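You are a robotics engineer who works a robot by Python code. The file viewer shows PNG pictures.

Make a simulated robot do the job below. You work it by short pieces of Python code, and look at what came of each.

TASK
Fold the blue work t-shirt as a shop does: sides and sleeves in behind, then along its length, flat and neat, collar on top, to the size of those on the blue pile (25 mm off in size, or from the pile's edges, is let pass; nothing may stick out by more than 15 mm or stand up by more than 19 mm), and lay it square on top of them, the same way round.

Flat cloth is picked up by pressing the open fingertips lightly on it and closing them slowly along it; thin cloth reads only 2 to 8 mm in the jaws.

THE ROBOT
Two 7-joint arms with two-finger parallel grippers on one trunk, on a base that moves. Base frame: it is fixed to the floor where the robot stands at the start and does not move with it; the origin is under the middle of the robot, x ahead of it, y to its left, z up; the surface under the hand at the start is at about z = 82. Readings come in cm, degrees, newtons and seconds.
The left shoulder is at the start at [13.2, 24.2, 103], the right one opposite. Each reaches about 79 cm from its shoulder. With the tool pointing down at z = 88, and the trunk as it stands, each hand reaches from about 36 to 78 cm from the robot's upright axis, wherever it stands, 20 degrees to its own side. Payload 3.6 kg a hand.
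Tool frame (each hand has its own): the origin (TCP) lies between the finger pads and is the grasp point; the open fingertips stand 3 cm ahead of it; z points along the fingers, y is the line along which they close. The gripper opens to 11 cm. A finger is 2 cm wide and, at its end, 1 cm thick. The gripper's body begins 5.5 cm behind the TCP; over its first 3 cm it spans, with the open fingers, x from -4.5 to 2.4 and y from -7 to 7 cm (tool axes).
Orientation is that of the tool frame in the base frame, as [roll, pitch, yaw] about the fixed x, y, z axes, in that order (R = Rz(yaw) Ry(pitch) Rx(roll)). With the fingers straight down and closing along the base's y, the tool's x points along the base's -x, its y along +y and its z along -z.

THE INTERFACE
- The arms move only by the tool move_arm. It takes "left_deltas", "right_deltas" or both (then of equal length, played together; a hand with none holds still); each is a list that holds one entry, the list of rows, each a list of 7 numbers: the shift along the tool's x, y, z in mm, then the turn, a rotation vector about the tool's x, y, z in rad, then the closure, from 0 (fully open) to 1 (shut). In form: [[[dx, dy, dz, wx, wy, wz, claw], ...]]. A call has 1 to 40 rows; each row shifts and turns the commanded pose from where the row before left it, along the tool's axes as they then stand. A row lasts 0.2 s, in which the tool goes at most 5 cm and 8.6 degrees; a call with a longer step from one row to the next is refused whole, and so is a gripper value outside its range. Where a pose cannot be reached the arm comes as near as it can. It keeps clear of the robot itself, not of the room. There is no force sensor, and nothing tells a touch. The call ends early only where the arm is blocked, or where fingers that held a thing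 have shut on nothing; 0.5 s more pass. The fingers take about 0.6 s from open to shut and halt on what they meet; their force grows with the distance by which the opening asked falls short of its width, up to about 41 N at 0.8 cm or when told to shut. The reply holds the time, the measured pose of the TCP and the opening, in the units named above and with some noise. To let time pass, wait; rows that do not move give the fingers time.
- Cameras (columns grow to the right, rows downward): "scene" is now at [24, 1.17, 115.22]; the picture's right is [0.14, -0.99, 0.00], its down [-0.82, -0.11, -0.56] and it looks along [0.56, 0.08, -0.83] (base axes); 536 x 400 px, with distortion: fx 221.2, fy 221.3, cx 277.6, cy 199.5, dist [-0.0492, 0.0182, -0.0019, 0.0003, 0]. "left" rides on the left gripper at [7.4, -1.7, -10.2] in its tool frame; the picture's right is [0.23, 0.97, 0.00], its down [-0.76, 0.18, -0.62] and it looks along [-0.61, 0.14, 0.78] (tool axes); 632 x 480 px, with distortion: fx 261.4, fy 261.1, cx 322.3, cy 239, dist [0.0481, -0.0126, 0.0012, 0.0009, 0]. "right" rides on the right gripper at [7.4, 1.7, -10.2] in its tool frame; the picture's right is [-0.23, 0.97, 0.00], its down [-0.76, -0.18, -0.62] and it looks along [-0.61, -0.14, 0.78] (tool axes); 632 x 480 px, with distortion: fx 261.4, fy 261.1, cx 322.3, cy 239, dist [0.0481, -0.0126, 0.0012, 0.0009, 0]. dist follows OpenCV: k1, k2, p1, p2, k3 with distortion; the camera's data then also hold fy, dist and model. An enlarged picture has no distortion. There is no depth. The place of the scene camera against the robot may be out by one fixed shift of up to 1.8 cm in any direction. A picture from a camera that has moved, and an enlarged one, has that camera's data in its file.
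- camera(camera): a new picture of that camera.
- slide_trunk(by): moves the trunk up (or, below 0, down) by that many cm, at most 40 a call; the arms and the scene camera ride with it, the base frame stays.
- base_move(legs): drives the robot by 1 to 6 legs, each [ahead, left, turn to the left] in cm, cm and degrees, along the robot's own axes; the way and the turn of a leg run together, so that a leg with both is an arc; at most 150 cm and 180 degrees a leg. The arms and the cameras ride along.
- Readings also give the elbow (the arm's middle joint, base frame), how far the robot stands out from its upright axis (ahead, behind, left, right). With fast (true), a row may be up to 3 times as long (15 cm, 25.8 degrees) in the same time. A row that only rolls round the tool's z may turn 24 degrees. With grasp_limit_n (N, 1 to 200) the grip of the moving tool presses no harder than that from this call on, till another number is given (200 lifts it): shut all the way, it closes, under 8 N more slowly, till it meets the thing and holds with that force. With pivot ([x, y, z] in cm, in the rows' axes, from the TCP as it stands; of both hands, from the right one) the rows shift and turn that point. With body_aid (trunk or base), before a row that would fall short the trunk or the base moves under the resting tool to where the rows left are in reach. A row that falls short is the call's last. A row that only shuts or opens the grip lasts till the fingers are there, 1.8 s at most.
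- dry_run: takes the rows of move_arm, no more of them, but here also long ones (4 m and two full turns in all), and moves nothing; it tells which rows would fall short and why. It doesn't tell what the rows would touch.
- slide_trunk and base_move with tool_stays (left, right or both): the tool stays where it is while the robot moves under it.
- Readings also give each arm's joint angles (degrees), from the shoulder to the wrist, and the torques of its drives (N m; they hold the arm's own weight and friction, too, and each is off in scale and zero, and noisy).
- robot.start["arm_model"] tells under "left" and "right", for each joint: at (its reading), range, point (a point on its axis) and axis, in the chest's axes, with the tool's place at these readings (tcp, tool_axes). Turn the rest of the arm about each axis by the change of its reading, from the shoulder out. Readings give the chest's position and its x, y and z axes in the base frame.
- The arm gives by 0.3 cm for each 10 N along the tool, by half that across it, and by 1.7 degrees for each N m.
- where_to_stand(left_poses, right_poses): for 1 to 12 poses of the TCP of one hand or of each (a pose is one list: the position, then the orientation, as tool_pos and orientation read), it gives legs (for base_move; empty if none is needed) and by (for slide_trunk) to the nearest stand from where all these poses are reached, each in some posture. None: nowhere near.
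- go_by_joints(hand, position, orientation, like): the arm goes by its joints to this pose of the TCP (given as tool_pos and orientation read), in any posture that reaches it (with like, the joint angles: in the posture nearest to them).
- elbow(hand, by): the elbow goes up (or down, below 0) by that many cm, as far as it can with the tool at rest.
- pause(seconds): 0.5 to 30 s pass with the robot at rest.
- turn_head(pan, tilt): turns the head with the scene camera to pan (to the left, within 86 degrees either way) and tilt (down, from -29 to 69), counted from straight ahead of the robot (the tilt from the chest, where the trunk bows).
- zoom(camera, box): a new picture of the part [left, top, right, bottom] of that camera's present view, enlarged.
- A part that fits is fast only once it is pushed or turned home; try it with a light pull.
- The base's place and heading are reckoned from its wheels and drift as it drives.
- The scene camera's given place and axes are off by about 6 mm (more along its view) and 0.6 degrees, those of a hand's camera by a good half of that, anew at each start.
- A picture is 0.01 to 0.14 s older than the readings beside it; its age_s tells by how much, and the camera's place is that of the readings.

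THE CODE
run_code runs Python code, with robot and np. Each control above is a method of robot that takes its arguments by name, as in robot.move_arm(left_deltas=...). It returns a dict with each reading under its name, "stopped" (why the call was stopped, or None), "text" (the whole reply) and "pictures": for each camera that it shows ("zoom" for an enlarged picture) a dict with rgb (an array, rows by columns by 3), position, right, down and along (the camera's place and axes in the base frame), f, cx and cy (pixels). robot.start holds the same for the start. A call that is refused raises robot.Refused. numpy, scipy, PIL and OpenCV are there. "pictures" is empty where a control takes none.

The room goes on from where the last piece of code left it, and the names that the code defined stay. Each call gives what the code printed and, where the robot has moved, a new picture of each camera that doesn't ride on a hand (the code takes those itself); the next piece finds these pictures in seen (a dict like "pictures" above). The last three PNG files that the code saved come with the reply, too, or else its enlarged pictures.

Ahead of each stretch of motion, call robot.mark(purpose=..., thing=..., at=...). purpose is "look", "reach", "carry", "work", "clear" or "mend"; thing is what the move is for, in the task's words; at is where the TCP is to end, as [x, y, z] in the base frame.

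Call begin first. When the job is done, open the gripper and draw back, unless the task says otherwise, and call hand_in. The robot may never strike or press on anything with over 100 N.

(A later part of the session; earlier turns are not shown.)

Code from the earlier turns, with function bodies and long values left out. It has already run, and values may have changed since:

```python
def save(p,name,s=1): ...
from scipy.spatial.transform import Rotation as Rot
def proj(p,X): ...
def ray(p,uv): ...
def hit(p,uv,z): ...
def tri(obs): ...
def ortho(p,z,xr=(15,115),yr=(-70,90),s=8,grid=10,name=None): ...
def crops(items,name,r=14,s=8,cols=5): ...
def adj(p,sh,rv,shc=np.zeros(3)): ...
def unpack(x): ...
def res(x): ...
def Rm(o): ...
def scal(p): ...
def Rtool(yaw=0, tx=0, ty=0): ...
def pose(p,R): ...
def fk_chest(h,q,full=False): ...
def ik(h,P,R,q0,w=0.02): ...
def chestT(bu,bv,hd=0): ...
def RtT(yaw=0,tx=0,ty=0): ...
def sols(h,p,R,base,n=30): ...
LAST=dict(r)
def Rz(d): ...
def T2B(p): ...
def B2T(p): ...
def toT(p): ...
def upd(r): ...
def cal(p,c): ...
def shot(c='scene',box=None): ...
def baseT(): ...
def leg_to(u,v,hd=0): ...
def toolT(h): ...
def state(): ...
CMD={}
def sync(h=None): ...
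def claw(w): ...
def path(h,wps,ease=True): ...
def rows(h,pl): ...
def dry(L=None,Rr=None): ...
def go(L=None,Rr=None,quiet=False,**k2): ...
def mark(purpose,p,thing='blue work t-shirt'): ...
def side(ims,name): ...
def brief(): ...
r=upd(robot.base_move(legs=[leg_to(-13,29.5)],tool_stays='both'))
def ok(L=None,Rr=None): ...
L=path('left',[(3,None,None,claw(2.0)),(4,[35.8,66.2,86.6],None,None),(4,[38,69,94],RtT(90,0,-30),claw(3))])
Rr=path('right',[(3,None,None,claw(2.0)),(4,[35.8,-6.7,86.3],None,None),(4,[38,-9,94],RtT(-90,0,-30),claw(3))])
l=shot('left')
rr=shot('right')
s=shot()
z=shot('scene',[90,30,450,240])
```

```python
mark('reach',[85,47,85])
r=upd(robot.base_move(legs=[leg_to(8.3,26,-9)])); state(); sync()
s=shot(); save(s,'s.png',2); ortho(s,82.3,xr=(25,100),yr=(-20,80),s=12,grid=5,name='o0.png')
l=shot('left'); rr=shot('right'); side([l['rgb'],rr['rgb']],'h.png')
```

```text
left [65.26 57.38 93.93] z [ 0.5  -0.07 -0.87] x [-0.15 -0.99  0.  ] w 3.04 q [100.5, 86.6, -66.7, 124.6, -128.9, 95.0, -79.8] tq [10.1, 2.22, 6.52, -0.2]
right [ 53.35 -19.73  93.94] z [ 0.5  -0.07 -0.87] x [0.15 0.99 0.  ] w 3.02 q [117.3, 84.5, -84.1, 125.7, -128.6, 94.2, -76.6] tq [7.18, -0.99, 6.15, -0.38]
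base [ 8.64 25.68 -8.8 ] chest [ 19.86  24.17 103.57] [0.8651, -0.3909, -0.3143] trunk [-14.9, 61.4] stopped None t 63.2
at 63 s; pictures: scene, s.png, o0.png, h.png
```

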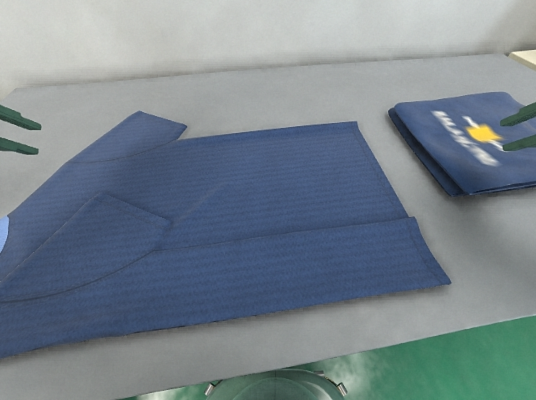

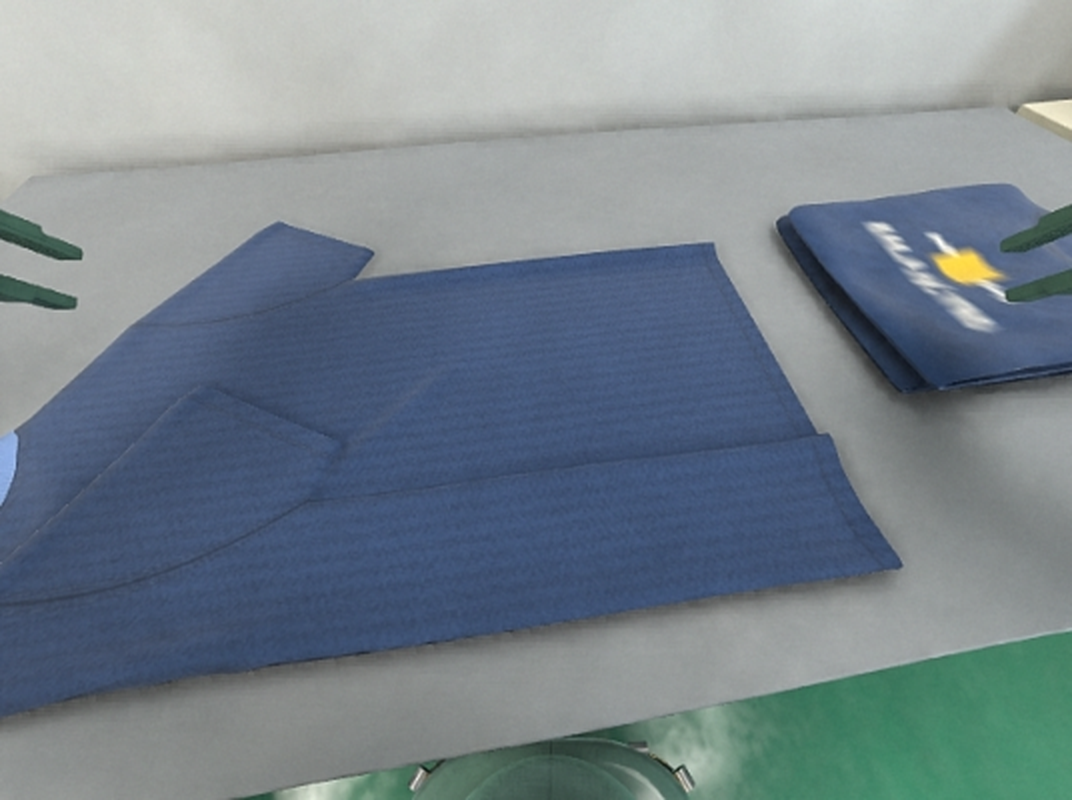

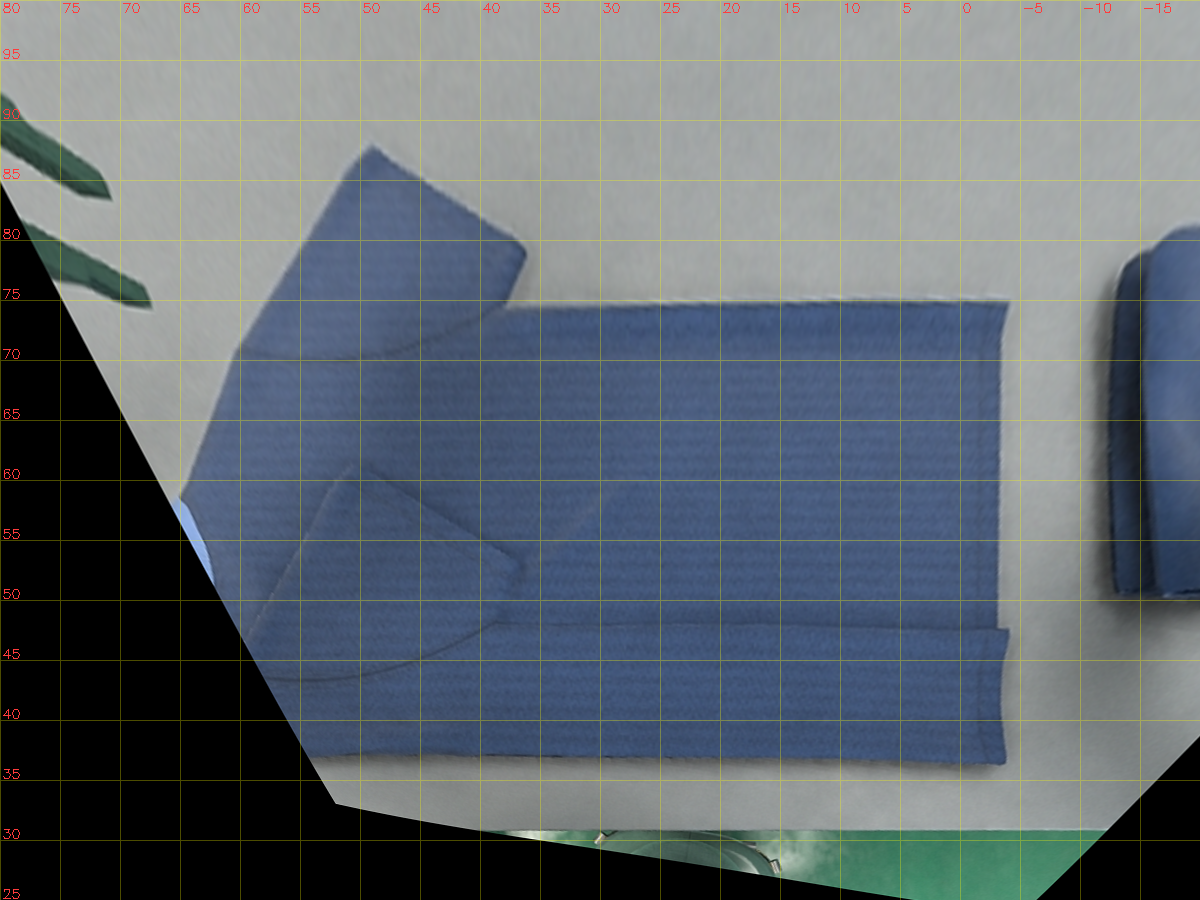

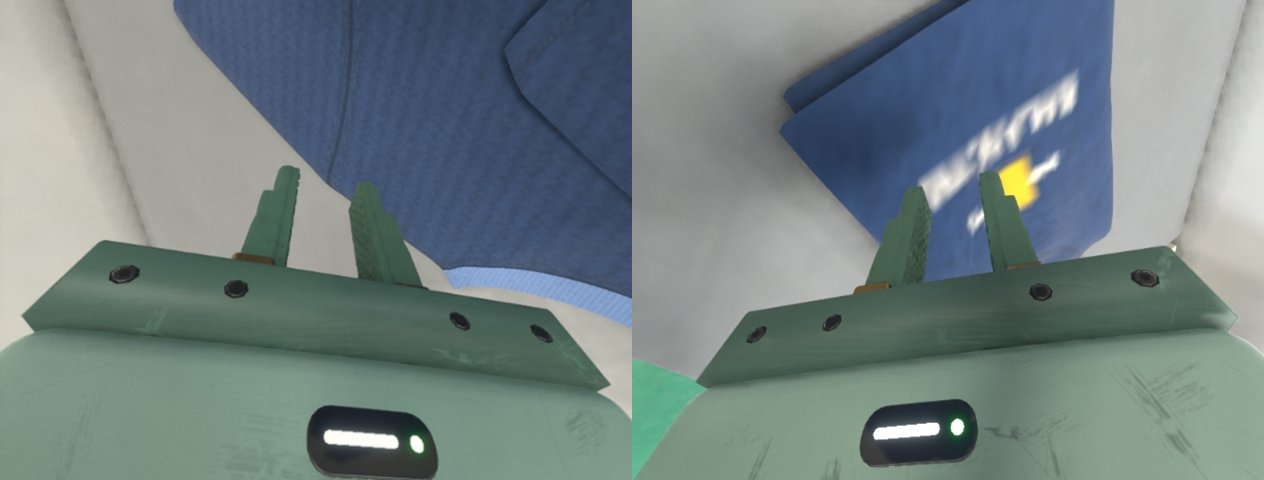

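```python
def Rft(yaw,tilt=0,az=0):
    # fingers lean by tilt toward azimuth az (0 = +u, 90 = +v)
    ax=np.array([np.sin(np.radians(az)),-np.cos(np.radians(az)),0])
    return Rot.from_rotvec(ax*np.radians(tilt)).as_matrix()@RtT(yaw)
def tcp(ft,R): return np.array(ft,float)-3*R[:,2]
RL=Rft(55,6,55); RR_=Rft(-90)
L=path('left',[(9,[80,50.5,92],Rft(62,10,40),claw(3.5)),(5,tcp([84.6,48.3,84.2],RL),RL,claw(3.5))])
Rr=path('right',[(9,[68,-4,92],Rft(-90,6,0),claw(4.2)),(5,[72.1,-1.5,87.0],RR_,claw(4.2))])
assert ok(L,Rr); go(L,Rr)
l=shot('left'); rr=shot('right'); side([l['rgb'],rr['rgb']],'h.png')
side([ortho(l,82.3,xr=(66,96),yr=(34,60),s=24,grid=2),ortho(rr,82.3,xr=(56,86),yr=(-12,12),s=24,grid=2)],'o0.png')
```

```text
left [84.42 48.06 87.2 ] z [ 0.06  0.08 -1.  ] x [-0.57 -0.81 -0.1 ] w 3.34 q [110.4, 28.5, -87.2, 43.3, -134.4, 113.5, -138.9] tq [25.5, 0.2, 4.72, 0.68]
right [72.02 -1.5  87.  ] z [ 0.  0. -1.] x [-0.  1.  0.] w 4.22 q [113.3, 22.8, -93.4, 62.9, -120.9, 110.4, -94.7] tq [17.91, 0.59, 6.21, -0.15]
base [ 8.63 25.69 -8.8 ] chest [ 19.82  24.2  103.58] [0.8652, -0.3909, -0.314] trunk [-14.9, 61.4] stopped None t 66.5
left meas-cmd [0.   0.02 0.02] [-0.3   0.09 -0.11]
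right meas-cmd [-0.08  0.    0.  ] [ 0.1 -0.  -0. ]
at 67 s; pictures: scene, h.png, o0.png
```

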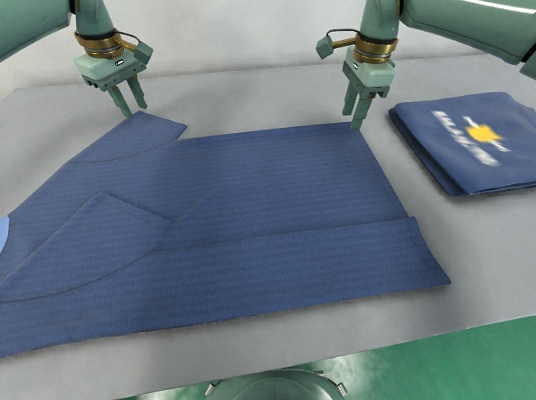

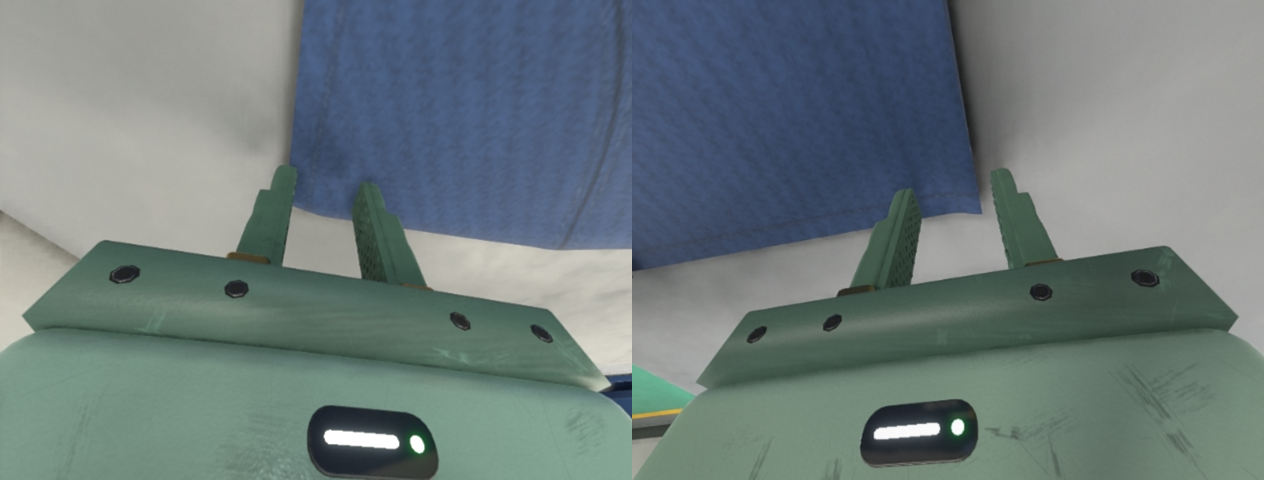

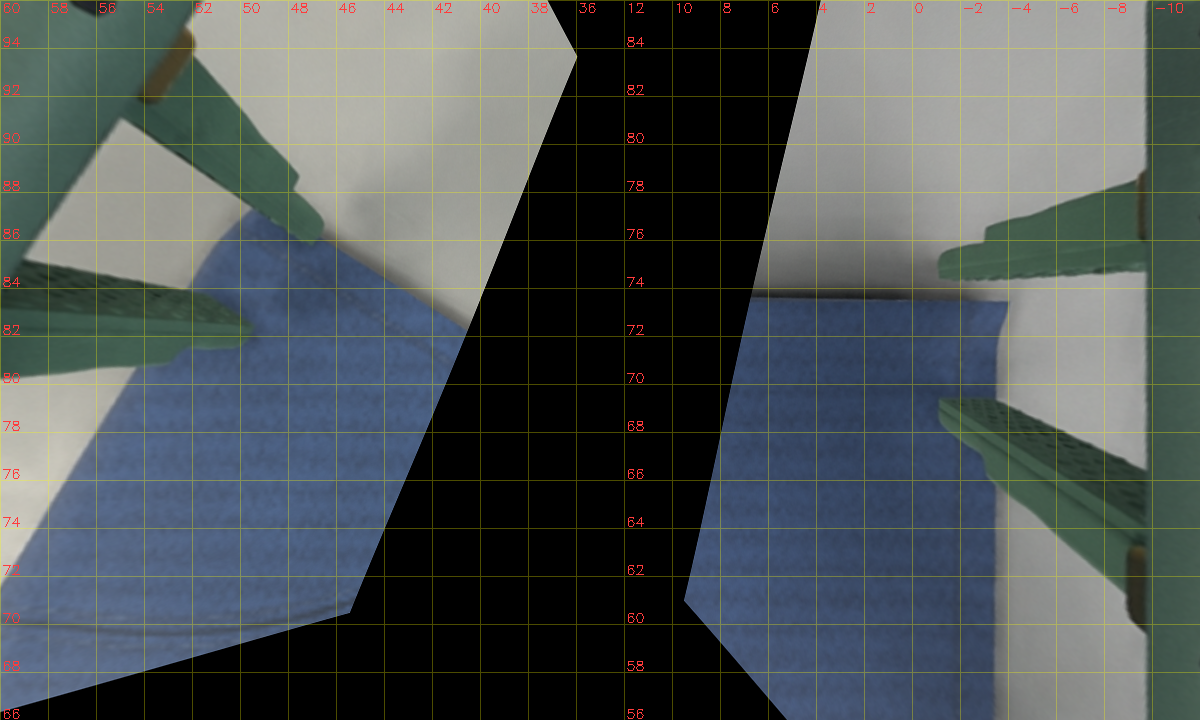

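```python
def touch(hs,z0,give=0.27,step=0.25,zmin=83.8):
    """hs: dict hand->(u,v) of TCP; go to z0[h], then down in small steps till the arm gives"""
    z=dict(z0); pl={h:path(h,[(3,[*hs[h],z[h]],None,None)]) for h in hs}
    go(pl.get('left'),pl.get('right'),quiet=True); brief()
    for i in range(8):
        act=[h for h in hs if toolT(h)[0][2]-z[h]<give and z[h]-step>=zmin]
        if not act: break
        for h in act: z[h]-=step
        pl={h:path(h,[(1,[*hs[h],z[h]],None,None)]) for h in act}
        go(pl.get('left'),pl.get('right'),quiet=True); brief()
pL=CMD['left'][0]
touch({'left':(pL[0],pL[1]),'right':(72.0,-1.5)},{'left':85.2,'right':84.7})
l=shot('left',[200,120,450,300]); rr=shot('right',[200,120,450,300]); side([l['rgb'],rr['rgb']],'h.png')
```

```text
l z=85.36 cmd=85.20 w=3.34 tq=[22.79, -0.63, 3.82, 0.35, 0.15, 0.31] | r z=84.76 cmd=84.70 w=4.22 tq=[16.95, 0.31, 5.25, -0.05, 0.06, 0.09]
l z=85.34 cmd=84.95 w=3.34 tq=[19.65, -0.4, 3.47, 0.49, 0.28, 0.42] | r z=84.68 cmd=84.45 w=4.22 tq=[15.23, -0.2, 4.54, -0.29, 0.02, -0.05]
l z=85.34 cmd=84.95 w=3.34 tq=[19.92, -0.74, 3.46, 0.5, 0.23, 0.42] | r z=84.66 cmd=84.20 w=4.22 tq=[12.43, -0.04, 3.54, -0.31, 0.08, -0.07]
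at 68 s; pictures: scene, h.png
```

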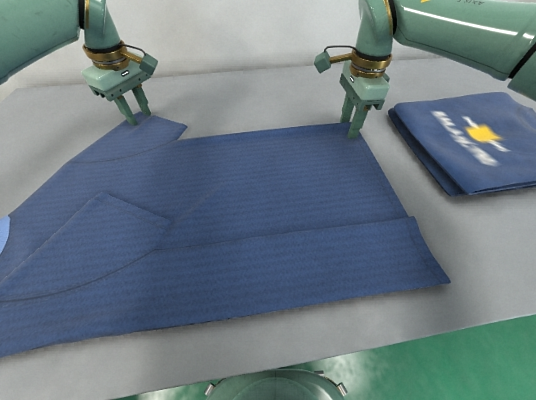

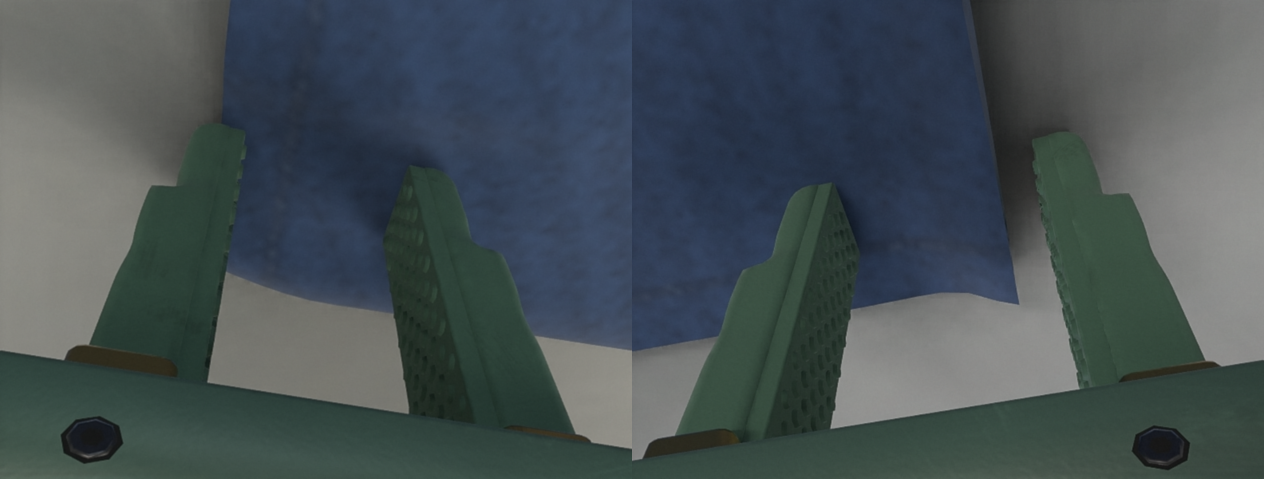

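```python
mark('work',[83.4,49,85])
pL=CMD['left'][0].copy(); pR=CMD['right'][0].copy()
L=path('left',[(8,pL+[-0.82*1.45,0.57*1.45,0.05],None,claw(0.3))],ease=False); Rr=path('right',[(8,[pR[0]-1.9,pR[1],84.38],None,claw(0.3))],ease=False)
L.append((L[-1][0],L[-1][1],1.0)); Rr.append((Rr[-1][0],Rr[-1][1],1.0))
go(L,Rr,quiet=True); brief(); print(LAST['t'])
l=shot('left',[200,120,450,300]); rr=shot('right',[200,120,450,300]); side([l['rgb'],rr['rgb']],'h.png')
s=shot(); z=shot('scene',[40,70,420,250]); save(z,'s.png',2)
```

```text
l z=85.35 cmd=85.00 w=0.32 tq=[19.95, 1.03, 3.45, 0.28, 0.01, 0.35] | r z=84.69 cmd=84.38 w=0.38 tq=[13.89, 0.77, 4.05, 0.23, 0.15, 0.38]
75.4
at 75 s; pictures: scene, h.png, s.png
```

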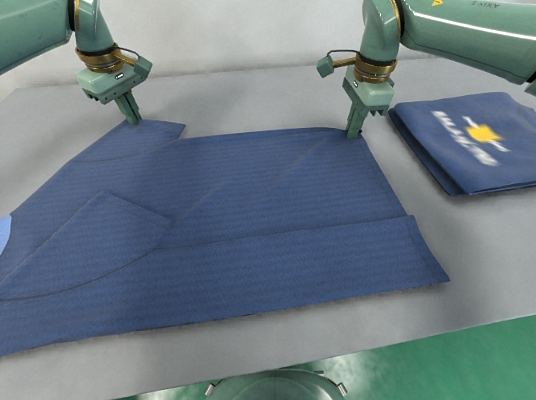

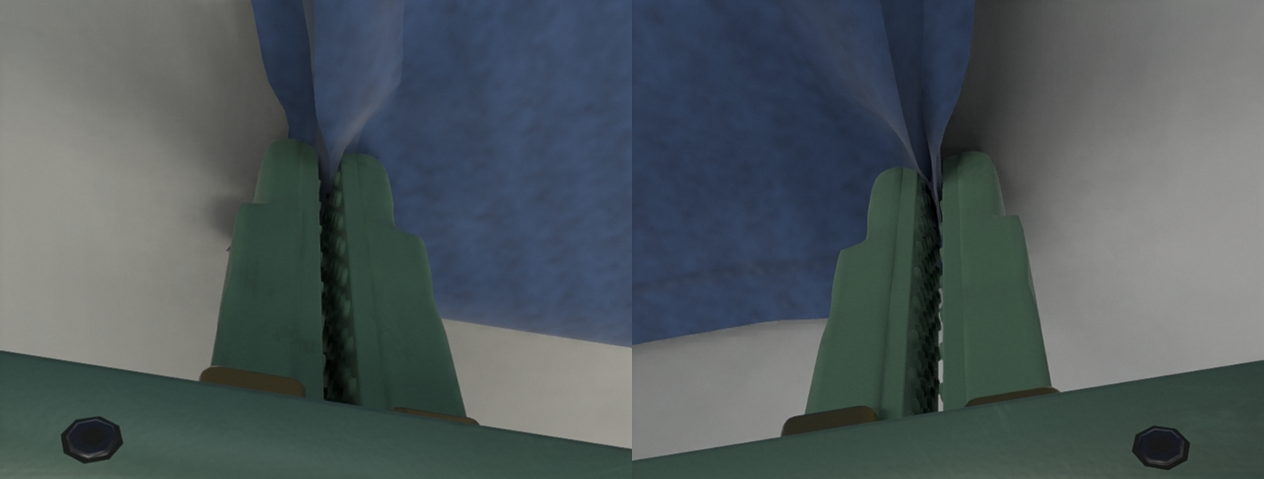

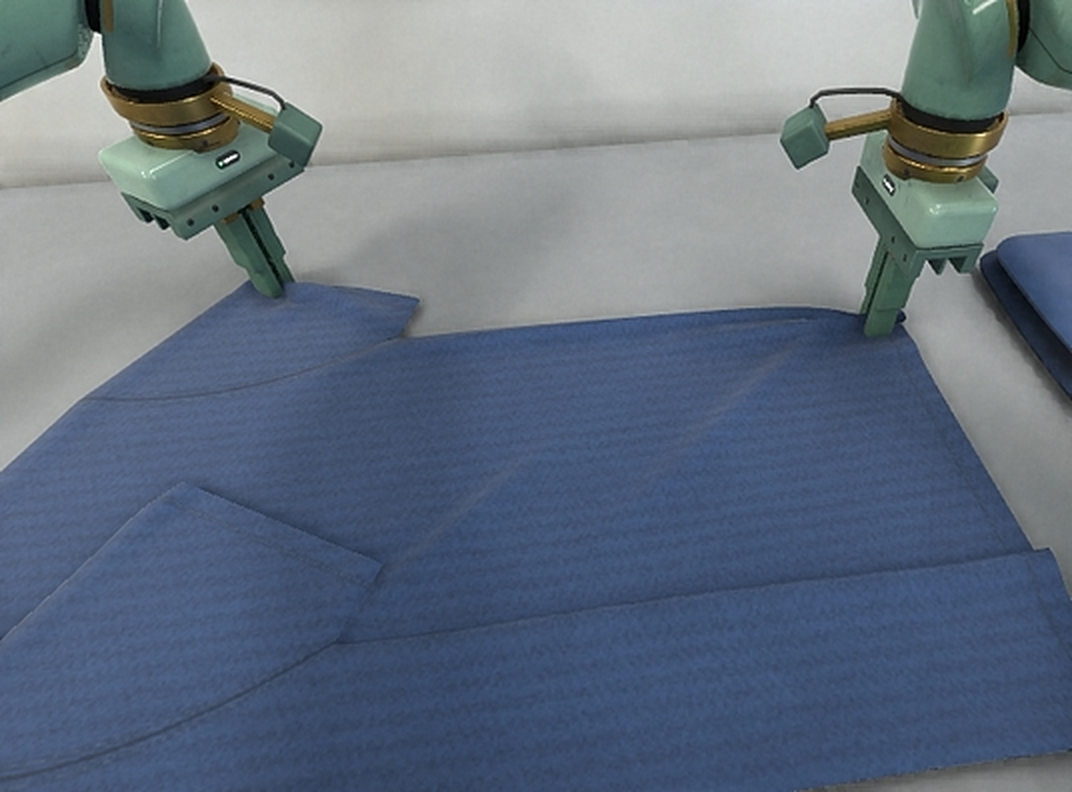

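```python
c0=np.array([0.574,0.819,0]); R0L=Rft(55)
def Ry(a): return Rot.from_rotvec([0,np.radians(a),0]).as_matrix()
def Lori(al):
    be=np.interp(al,[0,90,180],[0,85,137])
    return Ry(-al)@Rot.from_rotvec(c0*np.radians(be)).as_matrix()@R0L
def foldpt(al,r,v,k,dz):
    a=np.radians(al); return np.array([64.1+r*np.cos(a),v,82.3+dz+k*r*np.sin(a)+1.6*al/180])
for al in (0,45,90,135,180): print(al,Lori(al)[:,2],Lori(al)[:,0])
def Lw(al): R=Lori(al); return tcp(foldpt(al,19.3,49.1,0.88,0.1),R),R
def Rw(al): R=Rft(-90,np.interp(al,[0,45,90,180],[0,-8,3,43]),0); return tcp(foldpt(al,6.0,-1.5,0.92,-0.4),R),R
als=[15,35,55,75,95,115]
L=path('left',[(3,*Lw(a),1.0) for a in als]); Rr=path('right',[(3,*Rw(a),1.0) for a in als])
dry(L,Rr)
```

```text
0 [ 0.  0. -1.] [-0.57 -0.82  0.  ]
45 [ 0.13  0.39 -0.91] [-0.41 -0.82 -0.41]
90 [ 0.09  0.57 -0.82] [ 0.   -0.82 -0.57]
135 [ 0.29  0.54 -0.79] [ 0.41 -0.82 -0.41]
180 [ 0.56  0.39 -0.73] [ 0.57 -0.82  0.  ]
left_deltas 18 max step 23.6 4.1
right_deltas 18 max step 8.6 3.0
every row is in reach
at 75 s; pictures: scene
```

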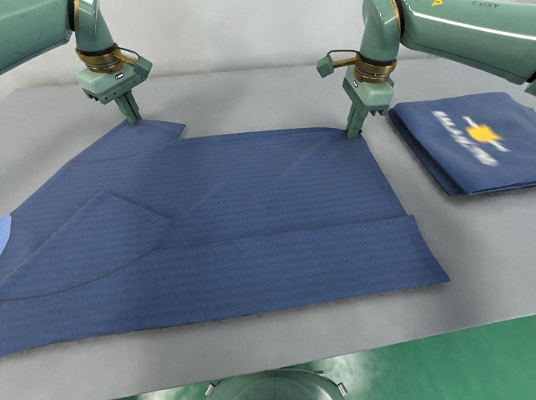

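```python
mark('work',[43,48,86])
go(L,Rr)
l=shot('left'); rr=shot('right'); side([l['rgb'],rr['rgb']],'h.png')
s=shot(); save(s,'s.png',2)
```

```text
left [ 55.31  47.29 101.32] z [ 0.19  0.57 -0.8 ] x [ 0.24 -0.82 -0.52] w 0.32 q [156.4, 44.0, -114.5, 128.1, -133.5, 147.9, -58.7] tq [13.58, -3.75, 4.77, -2.27]
right [60.77 -1.45 90.8 ] z [ 0.25 -0.   -0.97] x [-0.  1. -0.] w 0.36 q [115.6, 45.9, -87.2, 111.3, -128.1, 106.5, -67.3] tq [13.45, -0.61, 6.53, -0.48]
base [ 8.63 25.69 -8.8 ] chest [ 19.86  24.19 103.5 ] [0.8649, -0.3907, -0.3152] trunk [-14.9, 61.4] stopped None t 80.2
left meas-cmd [-0.05 -0.11  0.1 ] [ 0.06  0.03 -0.12]
right meas-cmd [-0.07  0.05 -0.03] [-0.1  -0.09  0.  ]
at 81 s; pictures: scene, h.png, s.png
```

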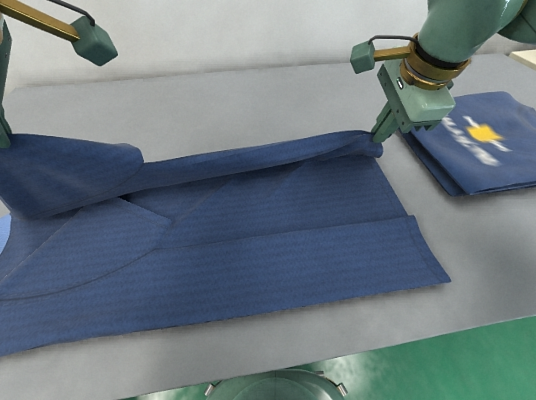

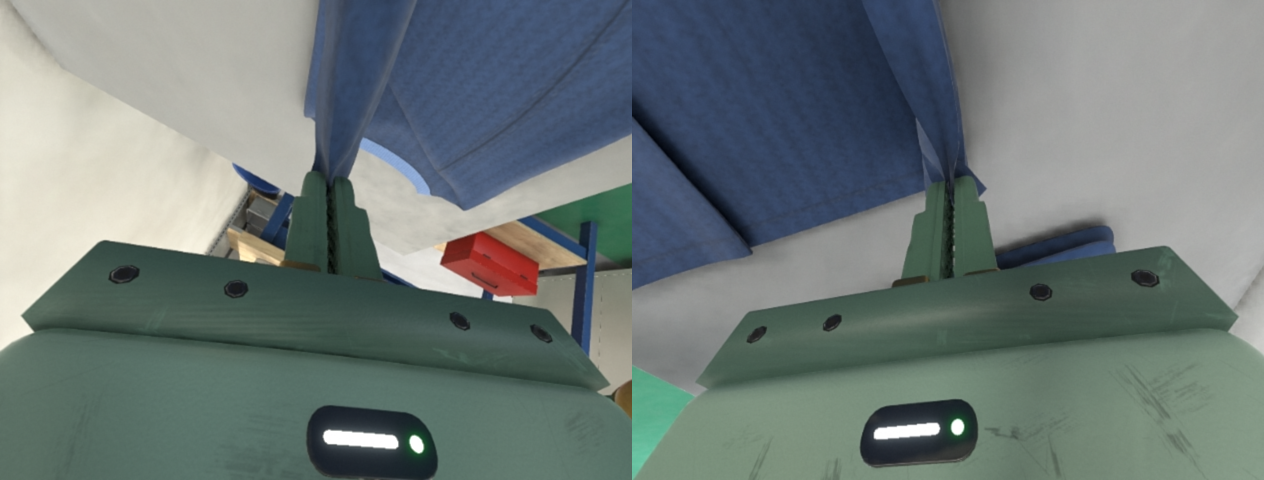

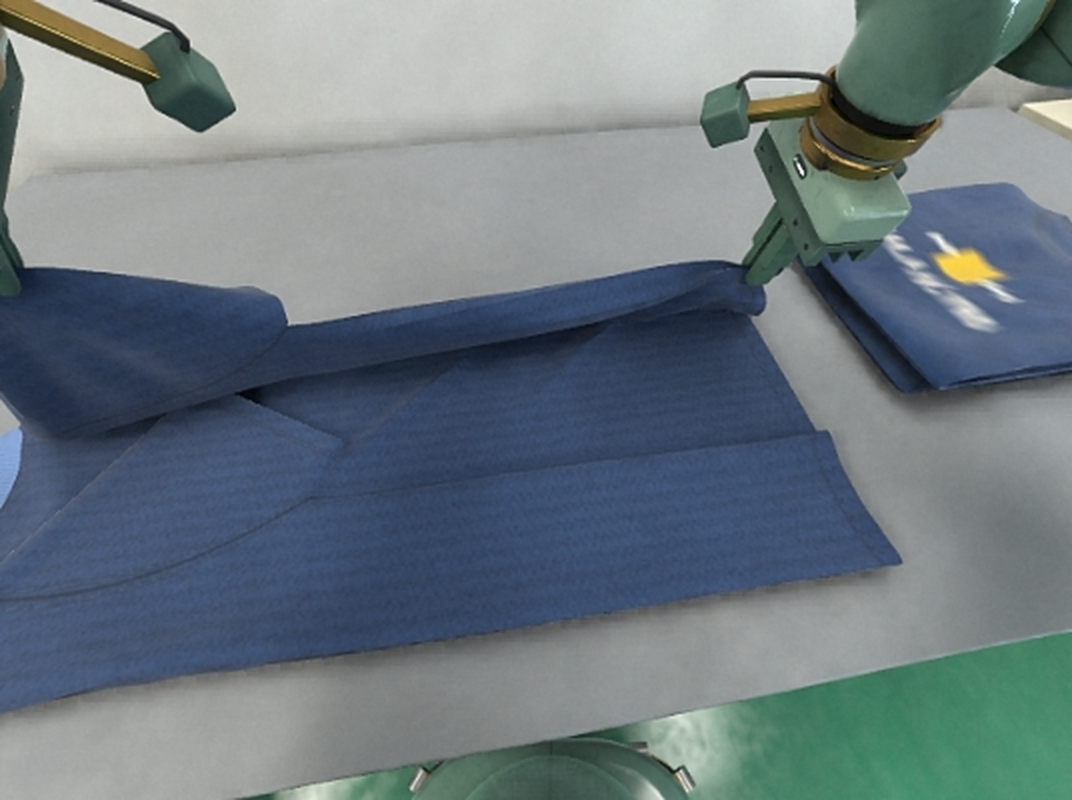

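```python
r=upd(robot.base_move(legs=[leg_to(-9,26,0)],tool_stays='both')); state(); sync()
als=[130,145,160]
L=path('left',[(3,*Lw(a),1.0) for a in als]); Rr=path('right',[(3,*Rw(a),1.0) for a in als])
assert ok(L,Rr); go(L,Rr)
l=shot('left'); rr=shot('right'); side([l['rgb'],rr['rgb']],'h.png')
z=shot('scene',[60,40,480,240]); save(z,'s.png',2); ortho(z,82.8,xr=(25,85),yr=(-20,80),s=12,grid=5,name='o0.png')
```

```text
left [ 55.44  47.39 101.33] z [ 0.19  0.57 -0.8 ] x [ 0.25 -0.82 -0.52] w 0.32 q [139.7, 16.7, -116.0, 74.4, -135.3, 129.6, -78.5] tq [23.41, 1.34, 5.13, -2.1]
right [60.82 -1.38 90.79] z [ 0.24  0.   -0.97] x [-0.  1.  0.] w 0.36 q [115.4, 37.3, -90.2, 70.2, -125.1, 101.1, -88.4] tq [17.33, 0.68, 6.65, 0.01]
base [-8.73 26.25 -0.3 ] chest [  2.4   26.28 103.53] [0.9149, -0.2532, -0.3145] trunk [-14.9, 61.4] stopped None t 84.6
left [44.72 47.68 91.92] z [ 0.43  0.47 -0.77] x [ 0.54 -0.82 -0.2 ] w 0.29 q [134.5, 34.5, -112.1, 121.6, -147.6, 123.2, -20.8] tq [18.79, -1.3, 5.81, -1.12]
right [56.8  -1.53 87.72] z [ 0.56 -0.   -0.83] x [-0.  1. -0.] w 0.36 q [106.3, 53.5, -86.3, 102.7, -141.4, 83.6, -61.1] tq [14.42, 0.4, 6.86, 0.06]
base [-8.71 26.24 -0.3 ] chest [  2.42  26.28 103.54] [0.9149, -0.2533, -0.3145] trunk [-14.9, 61.4] stopped None t 87.5
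left meas-cmd [ 0.04 -0.02 -0.03] [ 0.08  0.23 -0.16]
right meas-cmd [ 0.02 -0.03  0.03] [-0.1   0.11 -0.  ]
at 88 s; pictures: scene, h.png, s.png, o0.png
```

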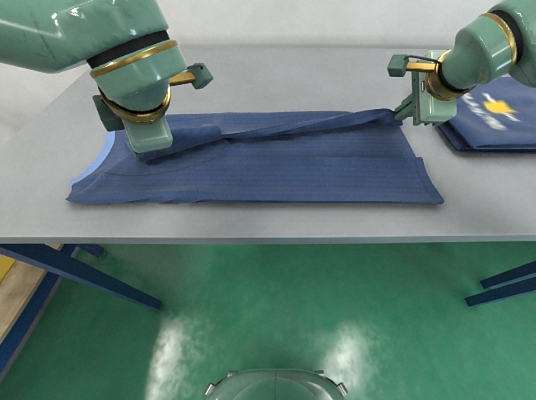

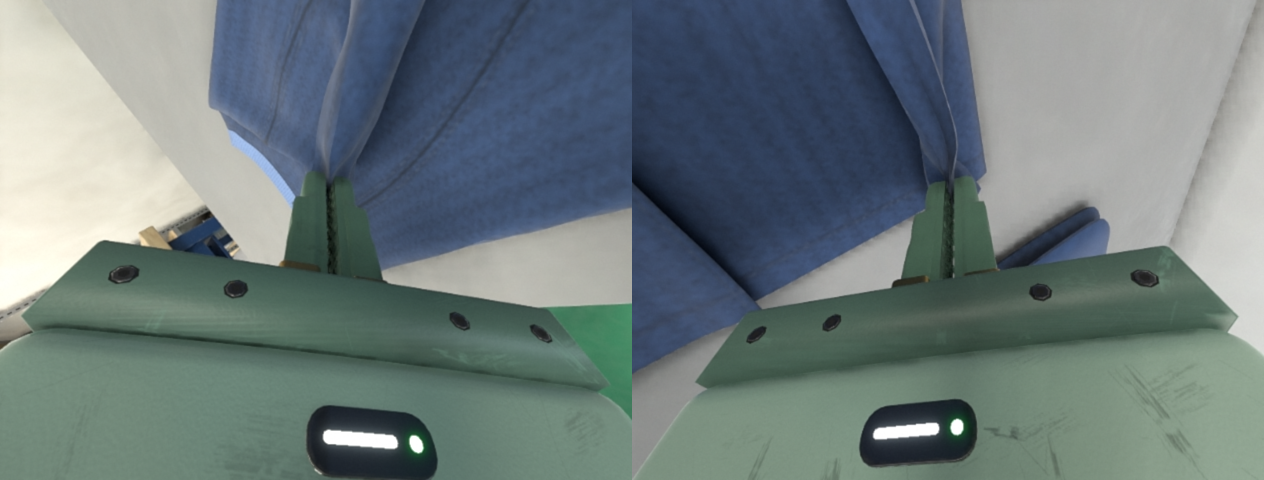

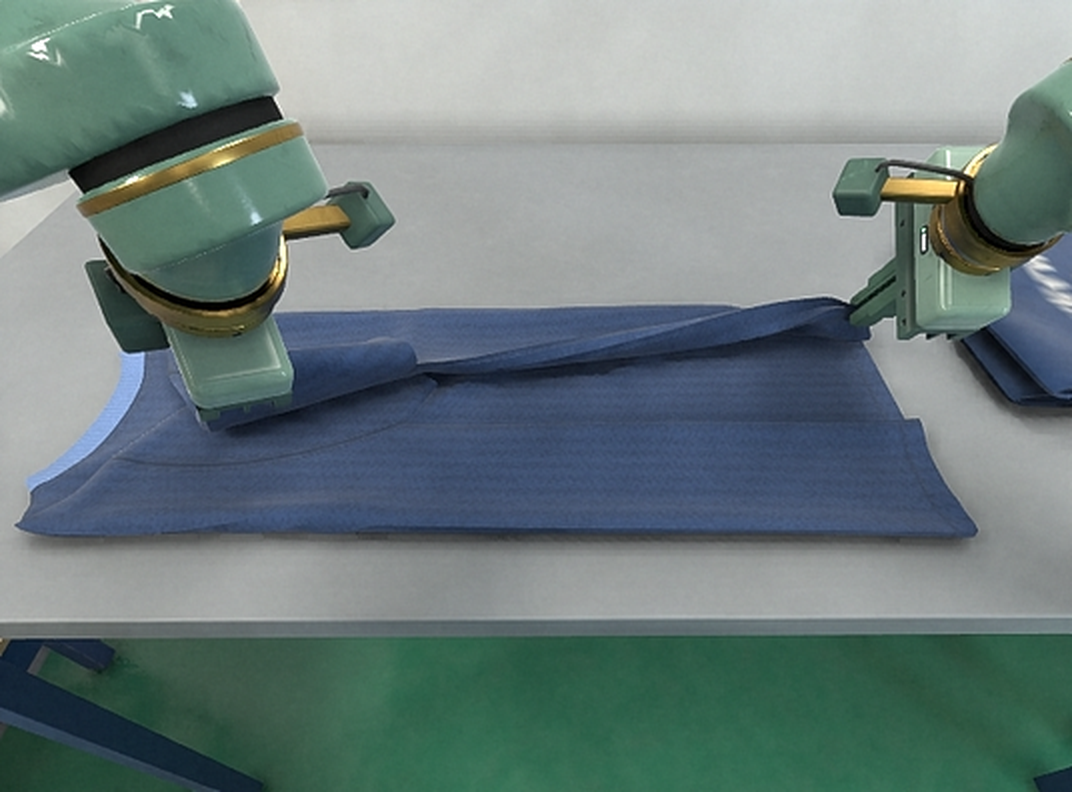

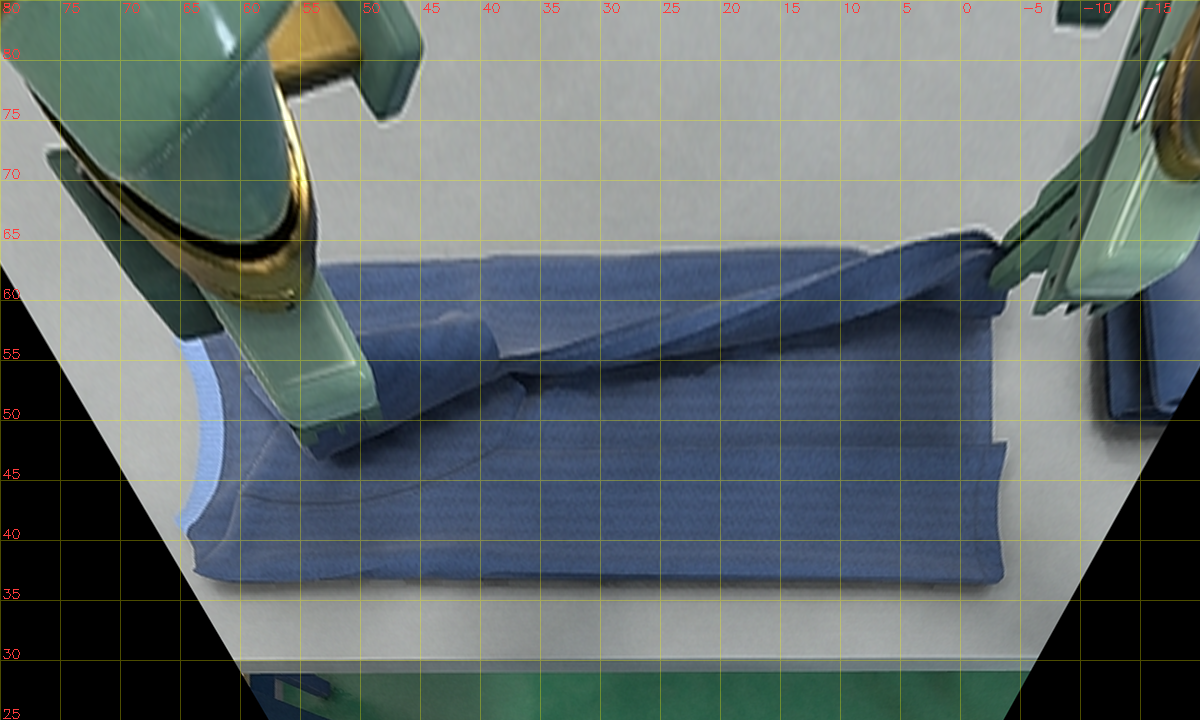

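```python
z=shot('scene',[320,85,440,165]); save(z,'s.png',2)
rr=shot('right',[160,0,480,240]); save(rr,'r.png',1.6)
l=shot('left',[160,0,480,240]); save(l,'l.png',1.6)
```

```text
at 88 s; pictures: s.png, r.png, l.png
```

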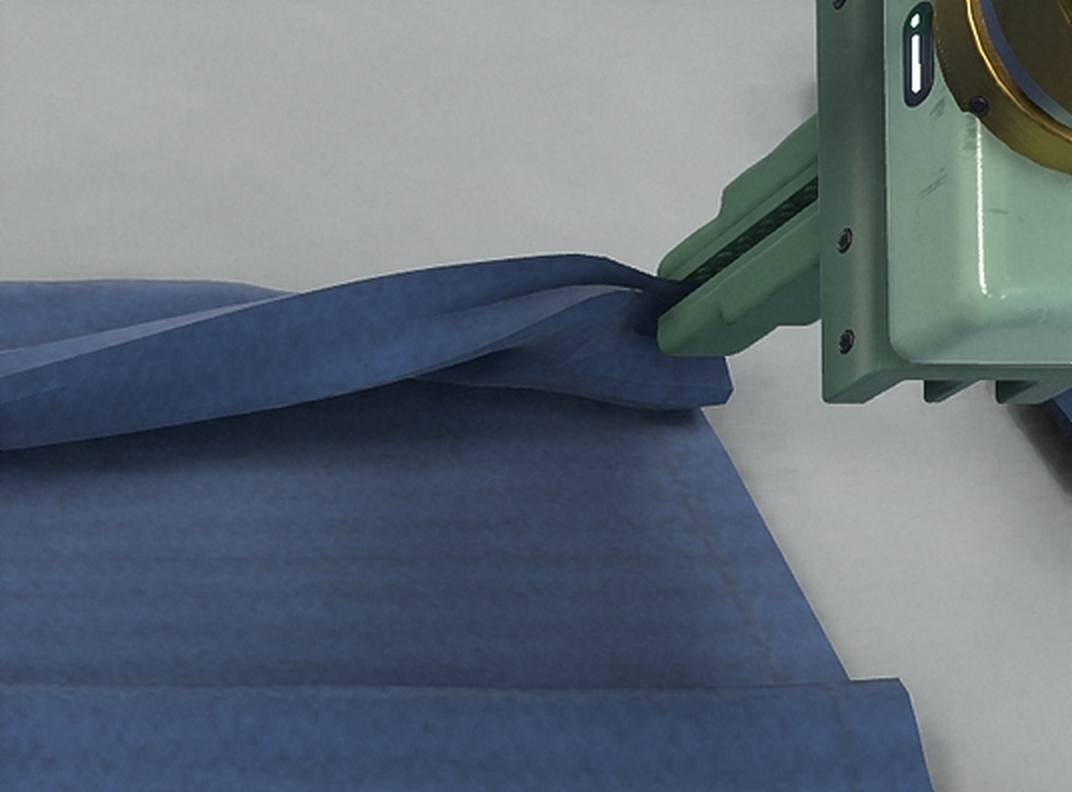

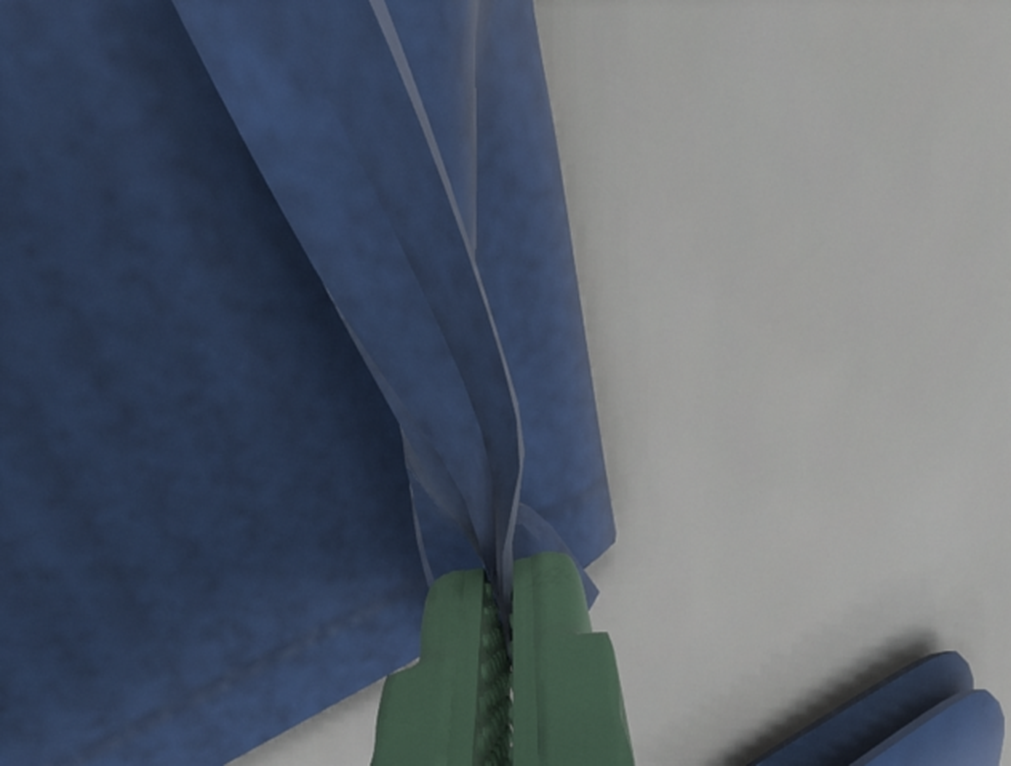

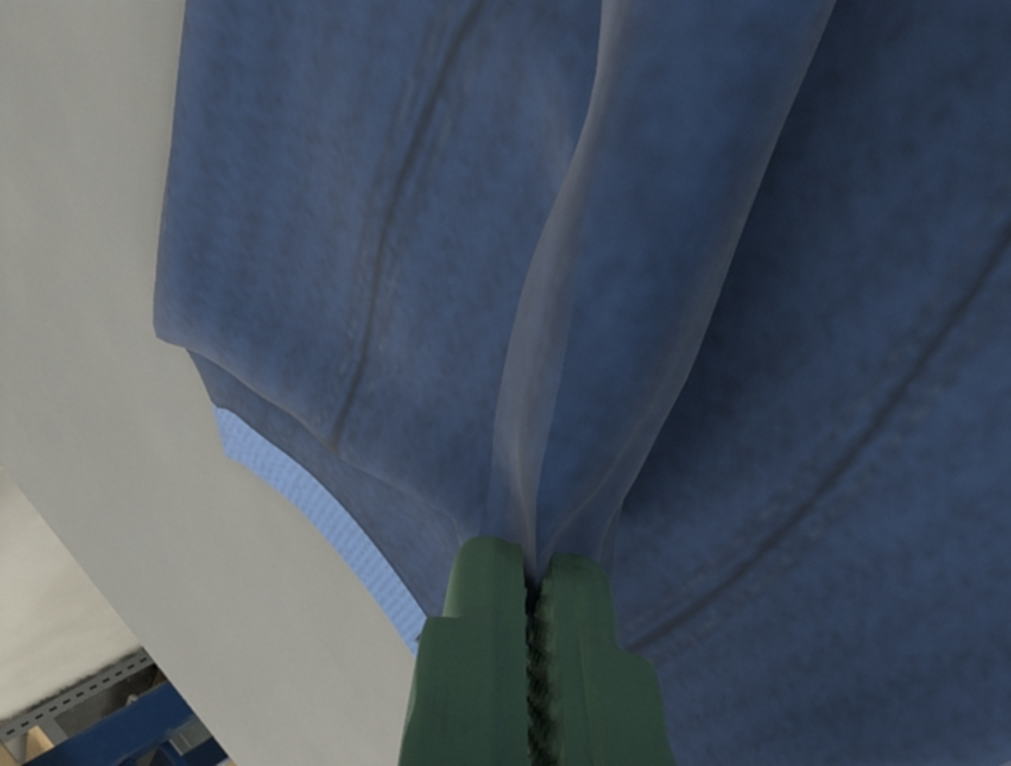

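```python
RLe=Lori(180); RLe=Rot.from_rotvec(np.array([-0.574,0.819,0])*np.radians(-4)).as_matrix()@RLe; print(RLe[:,2])
RRe=Rft(-90,48,0)
L=path('left',[(6,tcp([44.2,49.2,84.4],RLe),RLe,1.0)]); Rr=path('right',[(6,tcp([56.8,-1.7,83.7],RRe),RRe,1.0)])
assert ok(L,Rr); go(L,Rr)
l=shot('left',[160,0,480,240]); rr=shot('right',[160,0,480,240]); side([l['rgb'],rr['rgb']],'h.png')
z=shot('scene',[60,40,480,240]); save(z,'s.png',2); ortho(z,82.8,xr=(25,85),yr=(-20,80),s=12,grid=5,name='o0.png')
```

```text
[ 0.6   0.42 -0.68]
left [42.39 47.86 86.47] z [ 0.6   0.42 -0.68] x [ 0.57 -0.82 -0.  ] w 0.29 q [132.4, 33.7, -123.2, 134.1, -162.3, 117.7, 6.6] tq [16.31, -1.36, 5.24, -0.53]
right [54.55 -1.69 85.81] z [ 0.74  0.   -0.67] x [-0.  1. -0.] w 0.34 q [98.6, 60.7, -86.3, 116.3, -160.3, 74.8, -44.3] tq [12.19, 2.02, 6.98, 0.43]
base [-8.71 26.24 -0.3 ] chest [  2.42  26.27 103.51] [0.9148, -0.2532, -0.3148] trunk [-14.9, 61.4] stopped None t 89.2
left meas-cmd [-0.01 -0.08  0.02] [ 0.13  0.19 -0.04]
right meas-cmd [-0.02  0.01  0.1 ] [-0.2  0.2  0.2]
at 90 s; pictures: scene, h.png, s.png, o0.png
```

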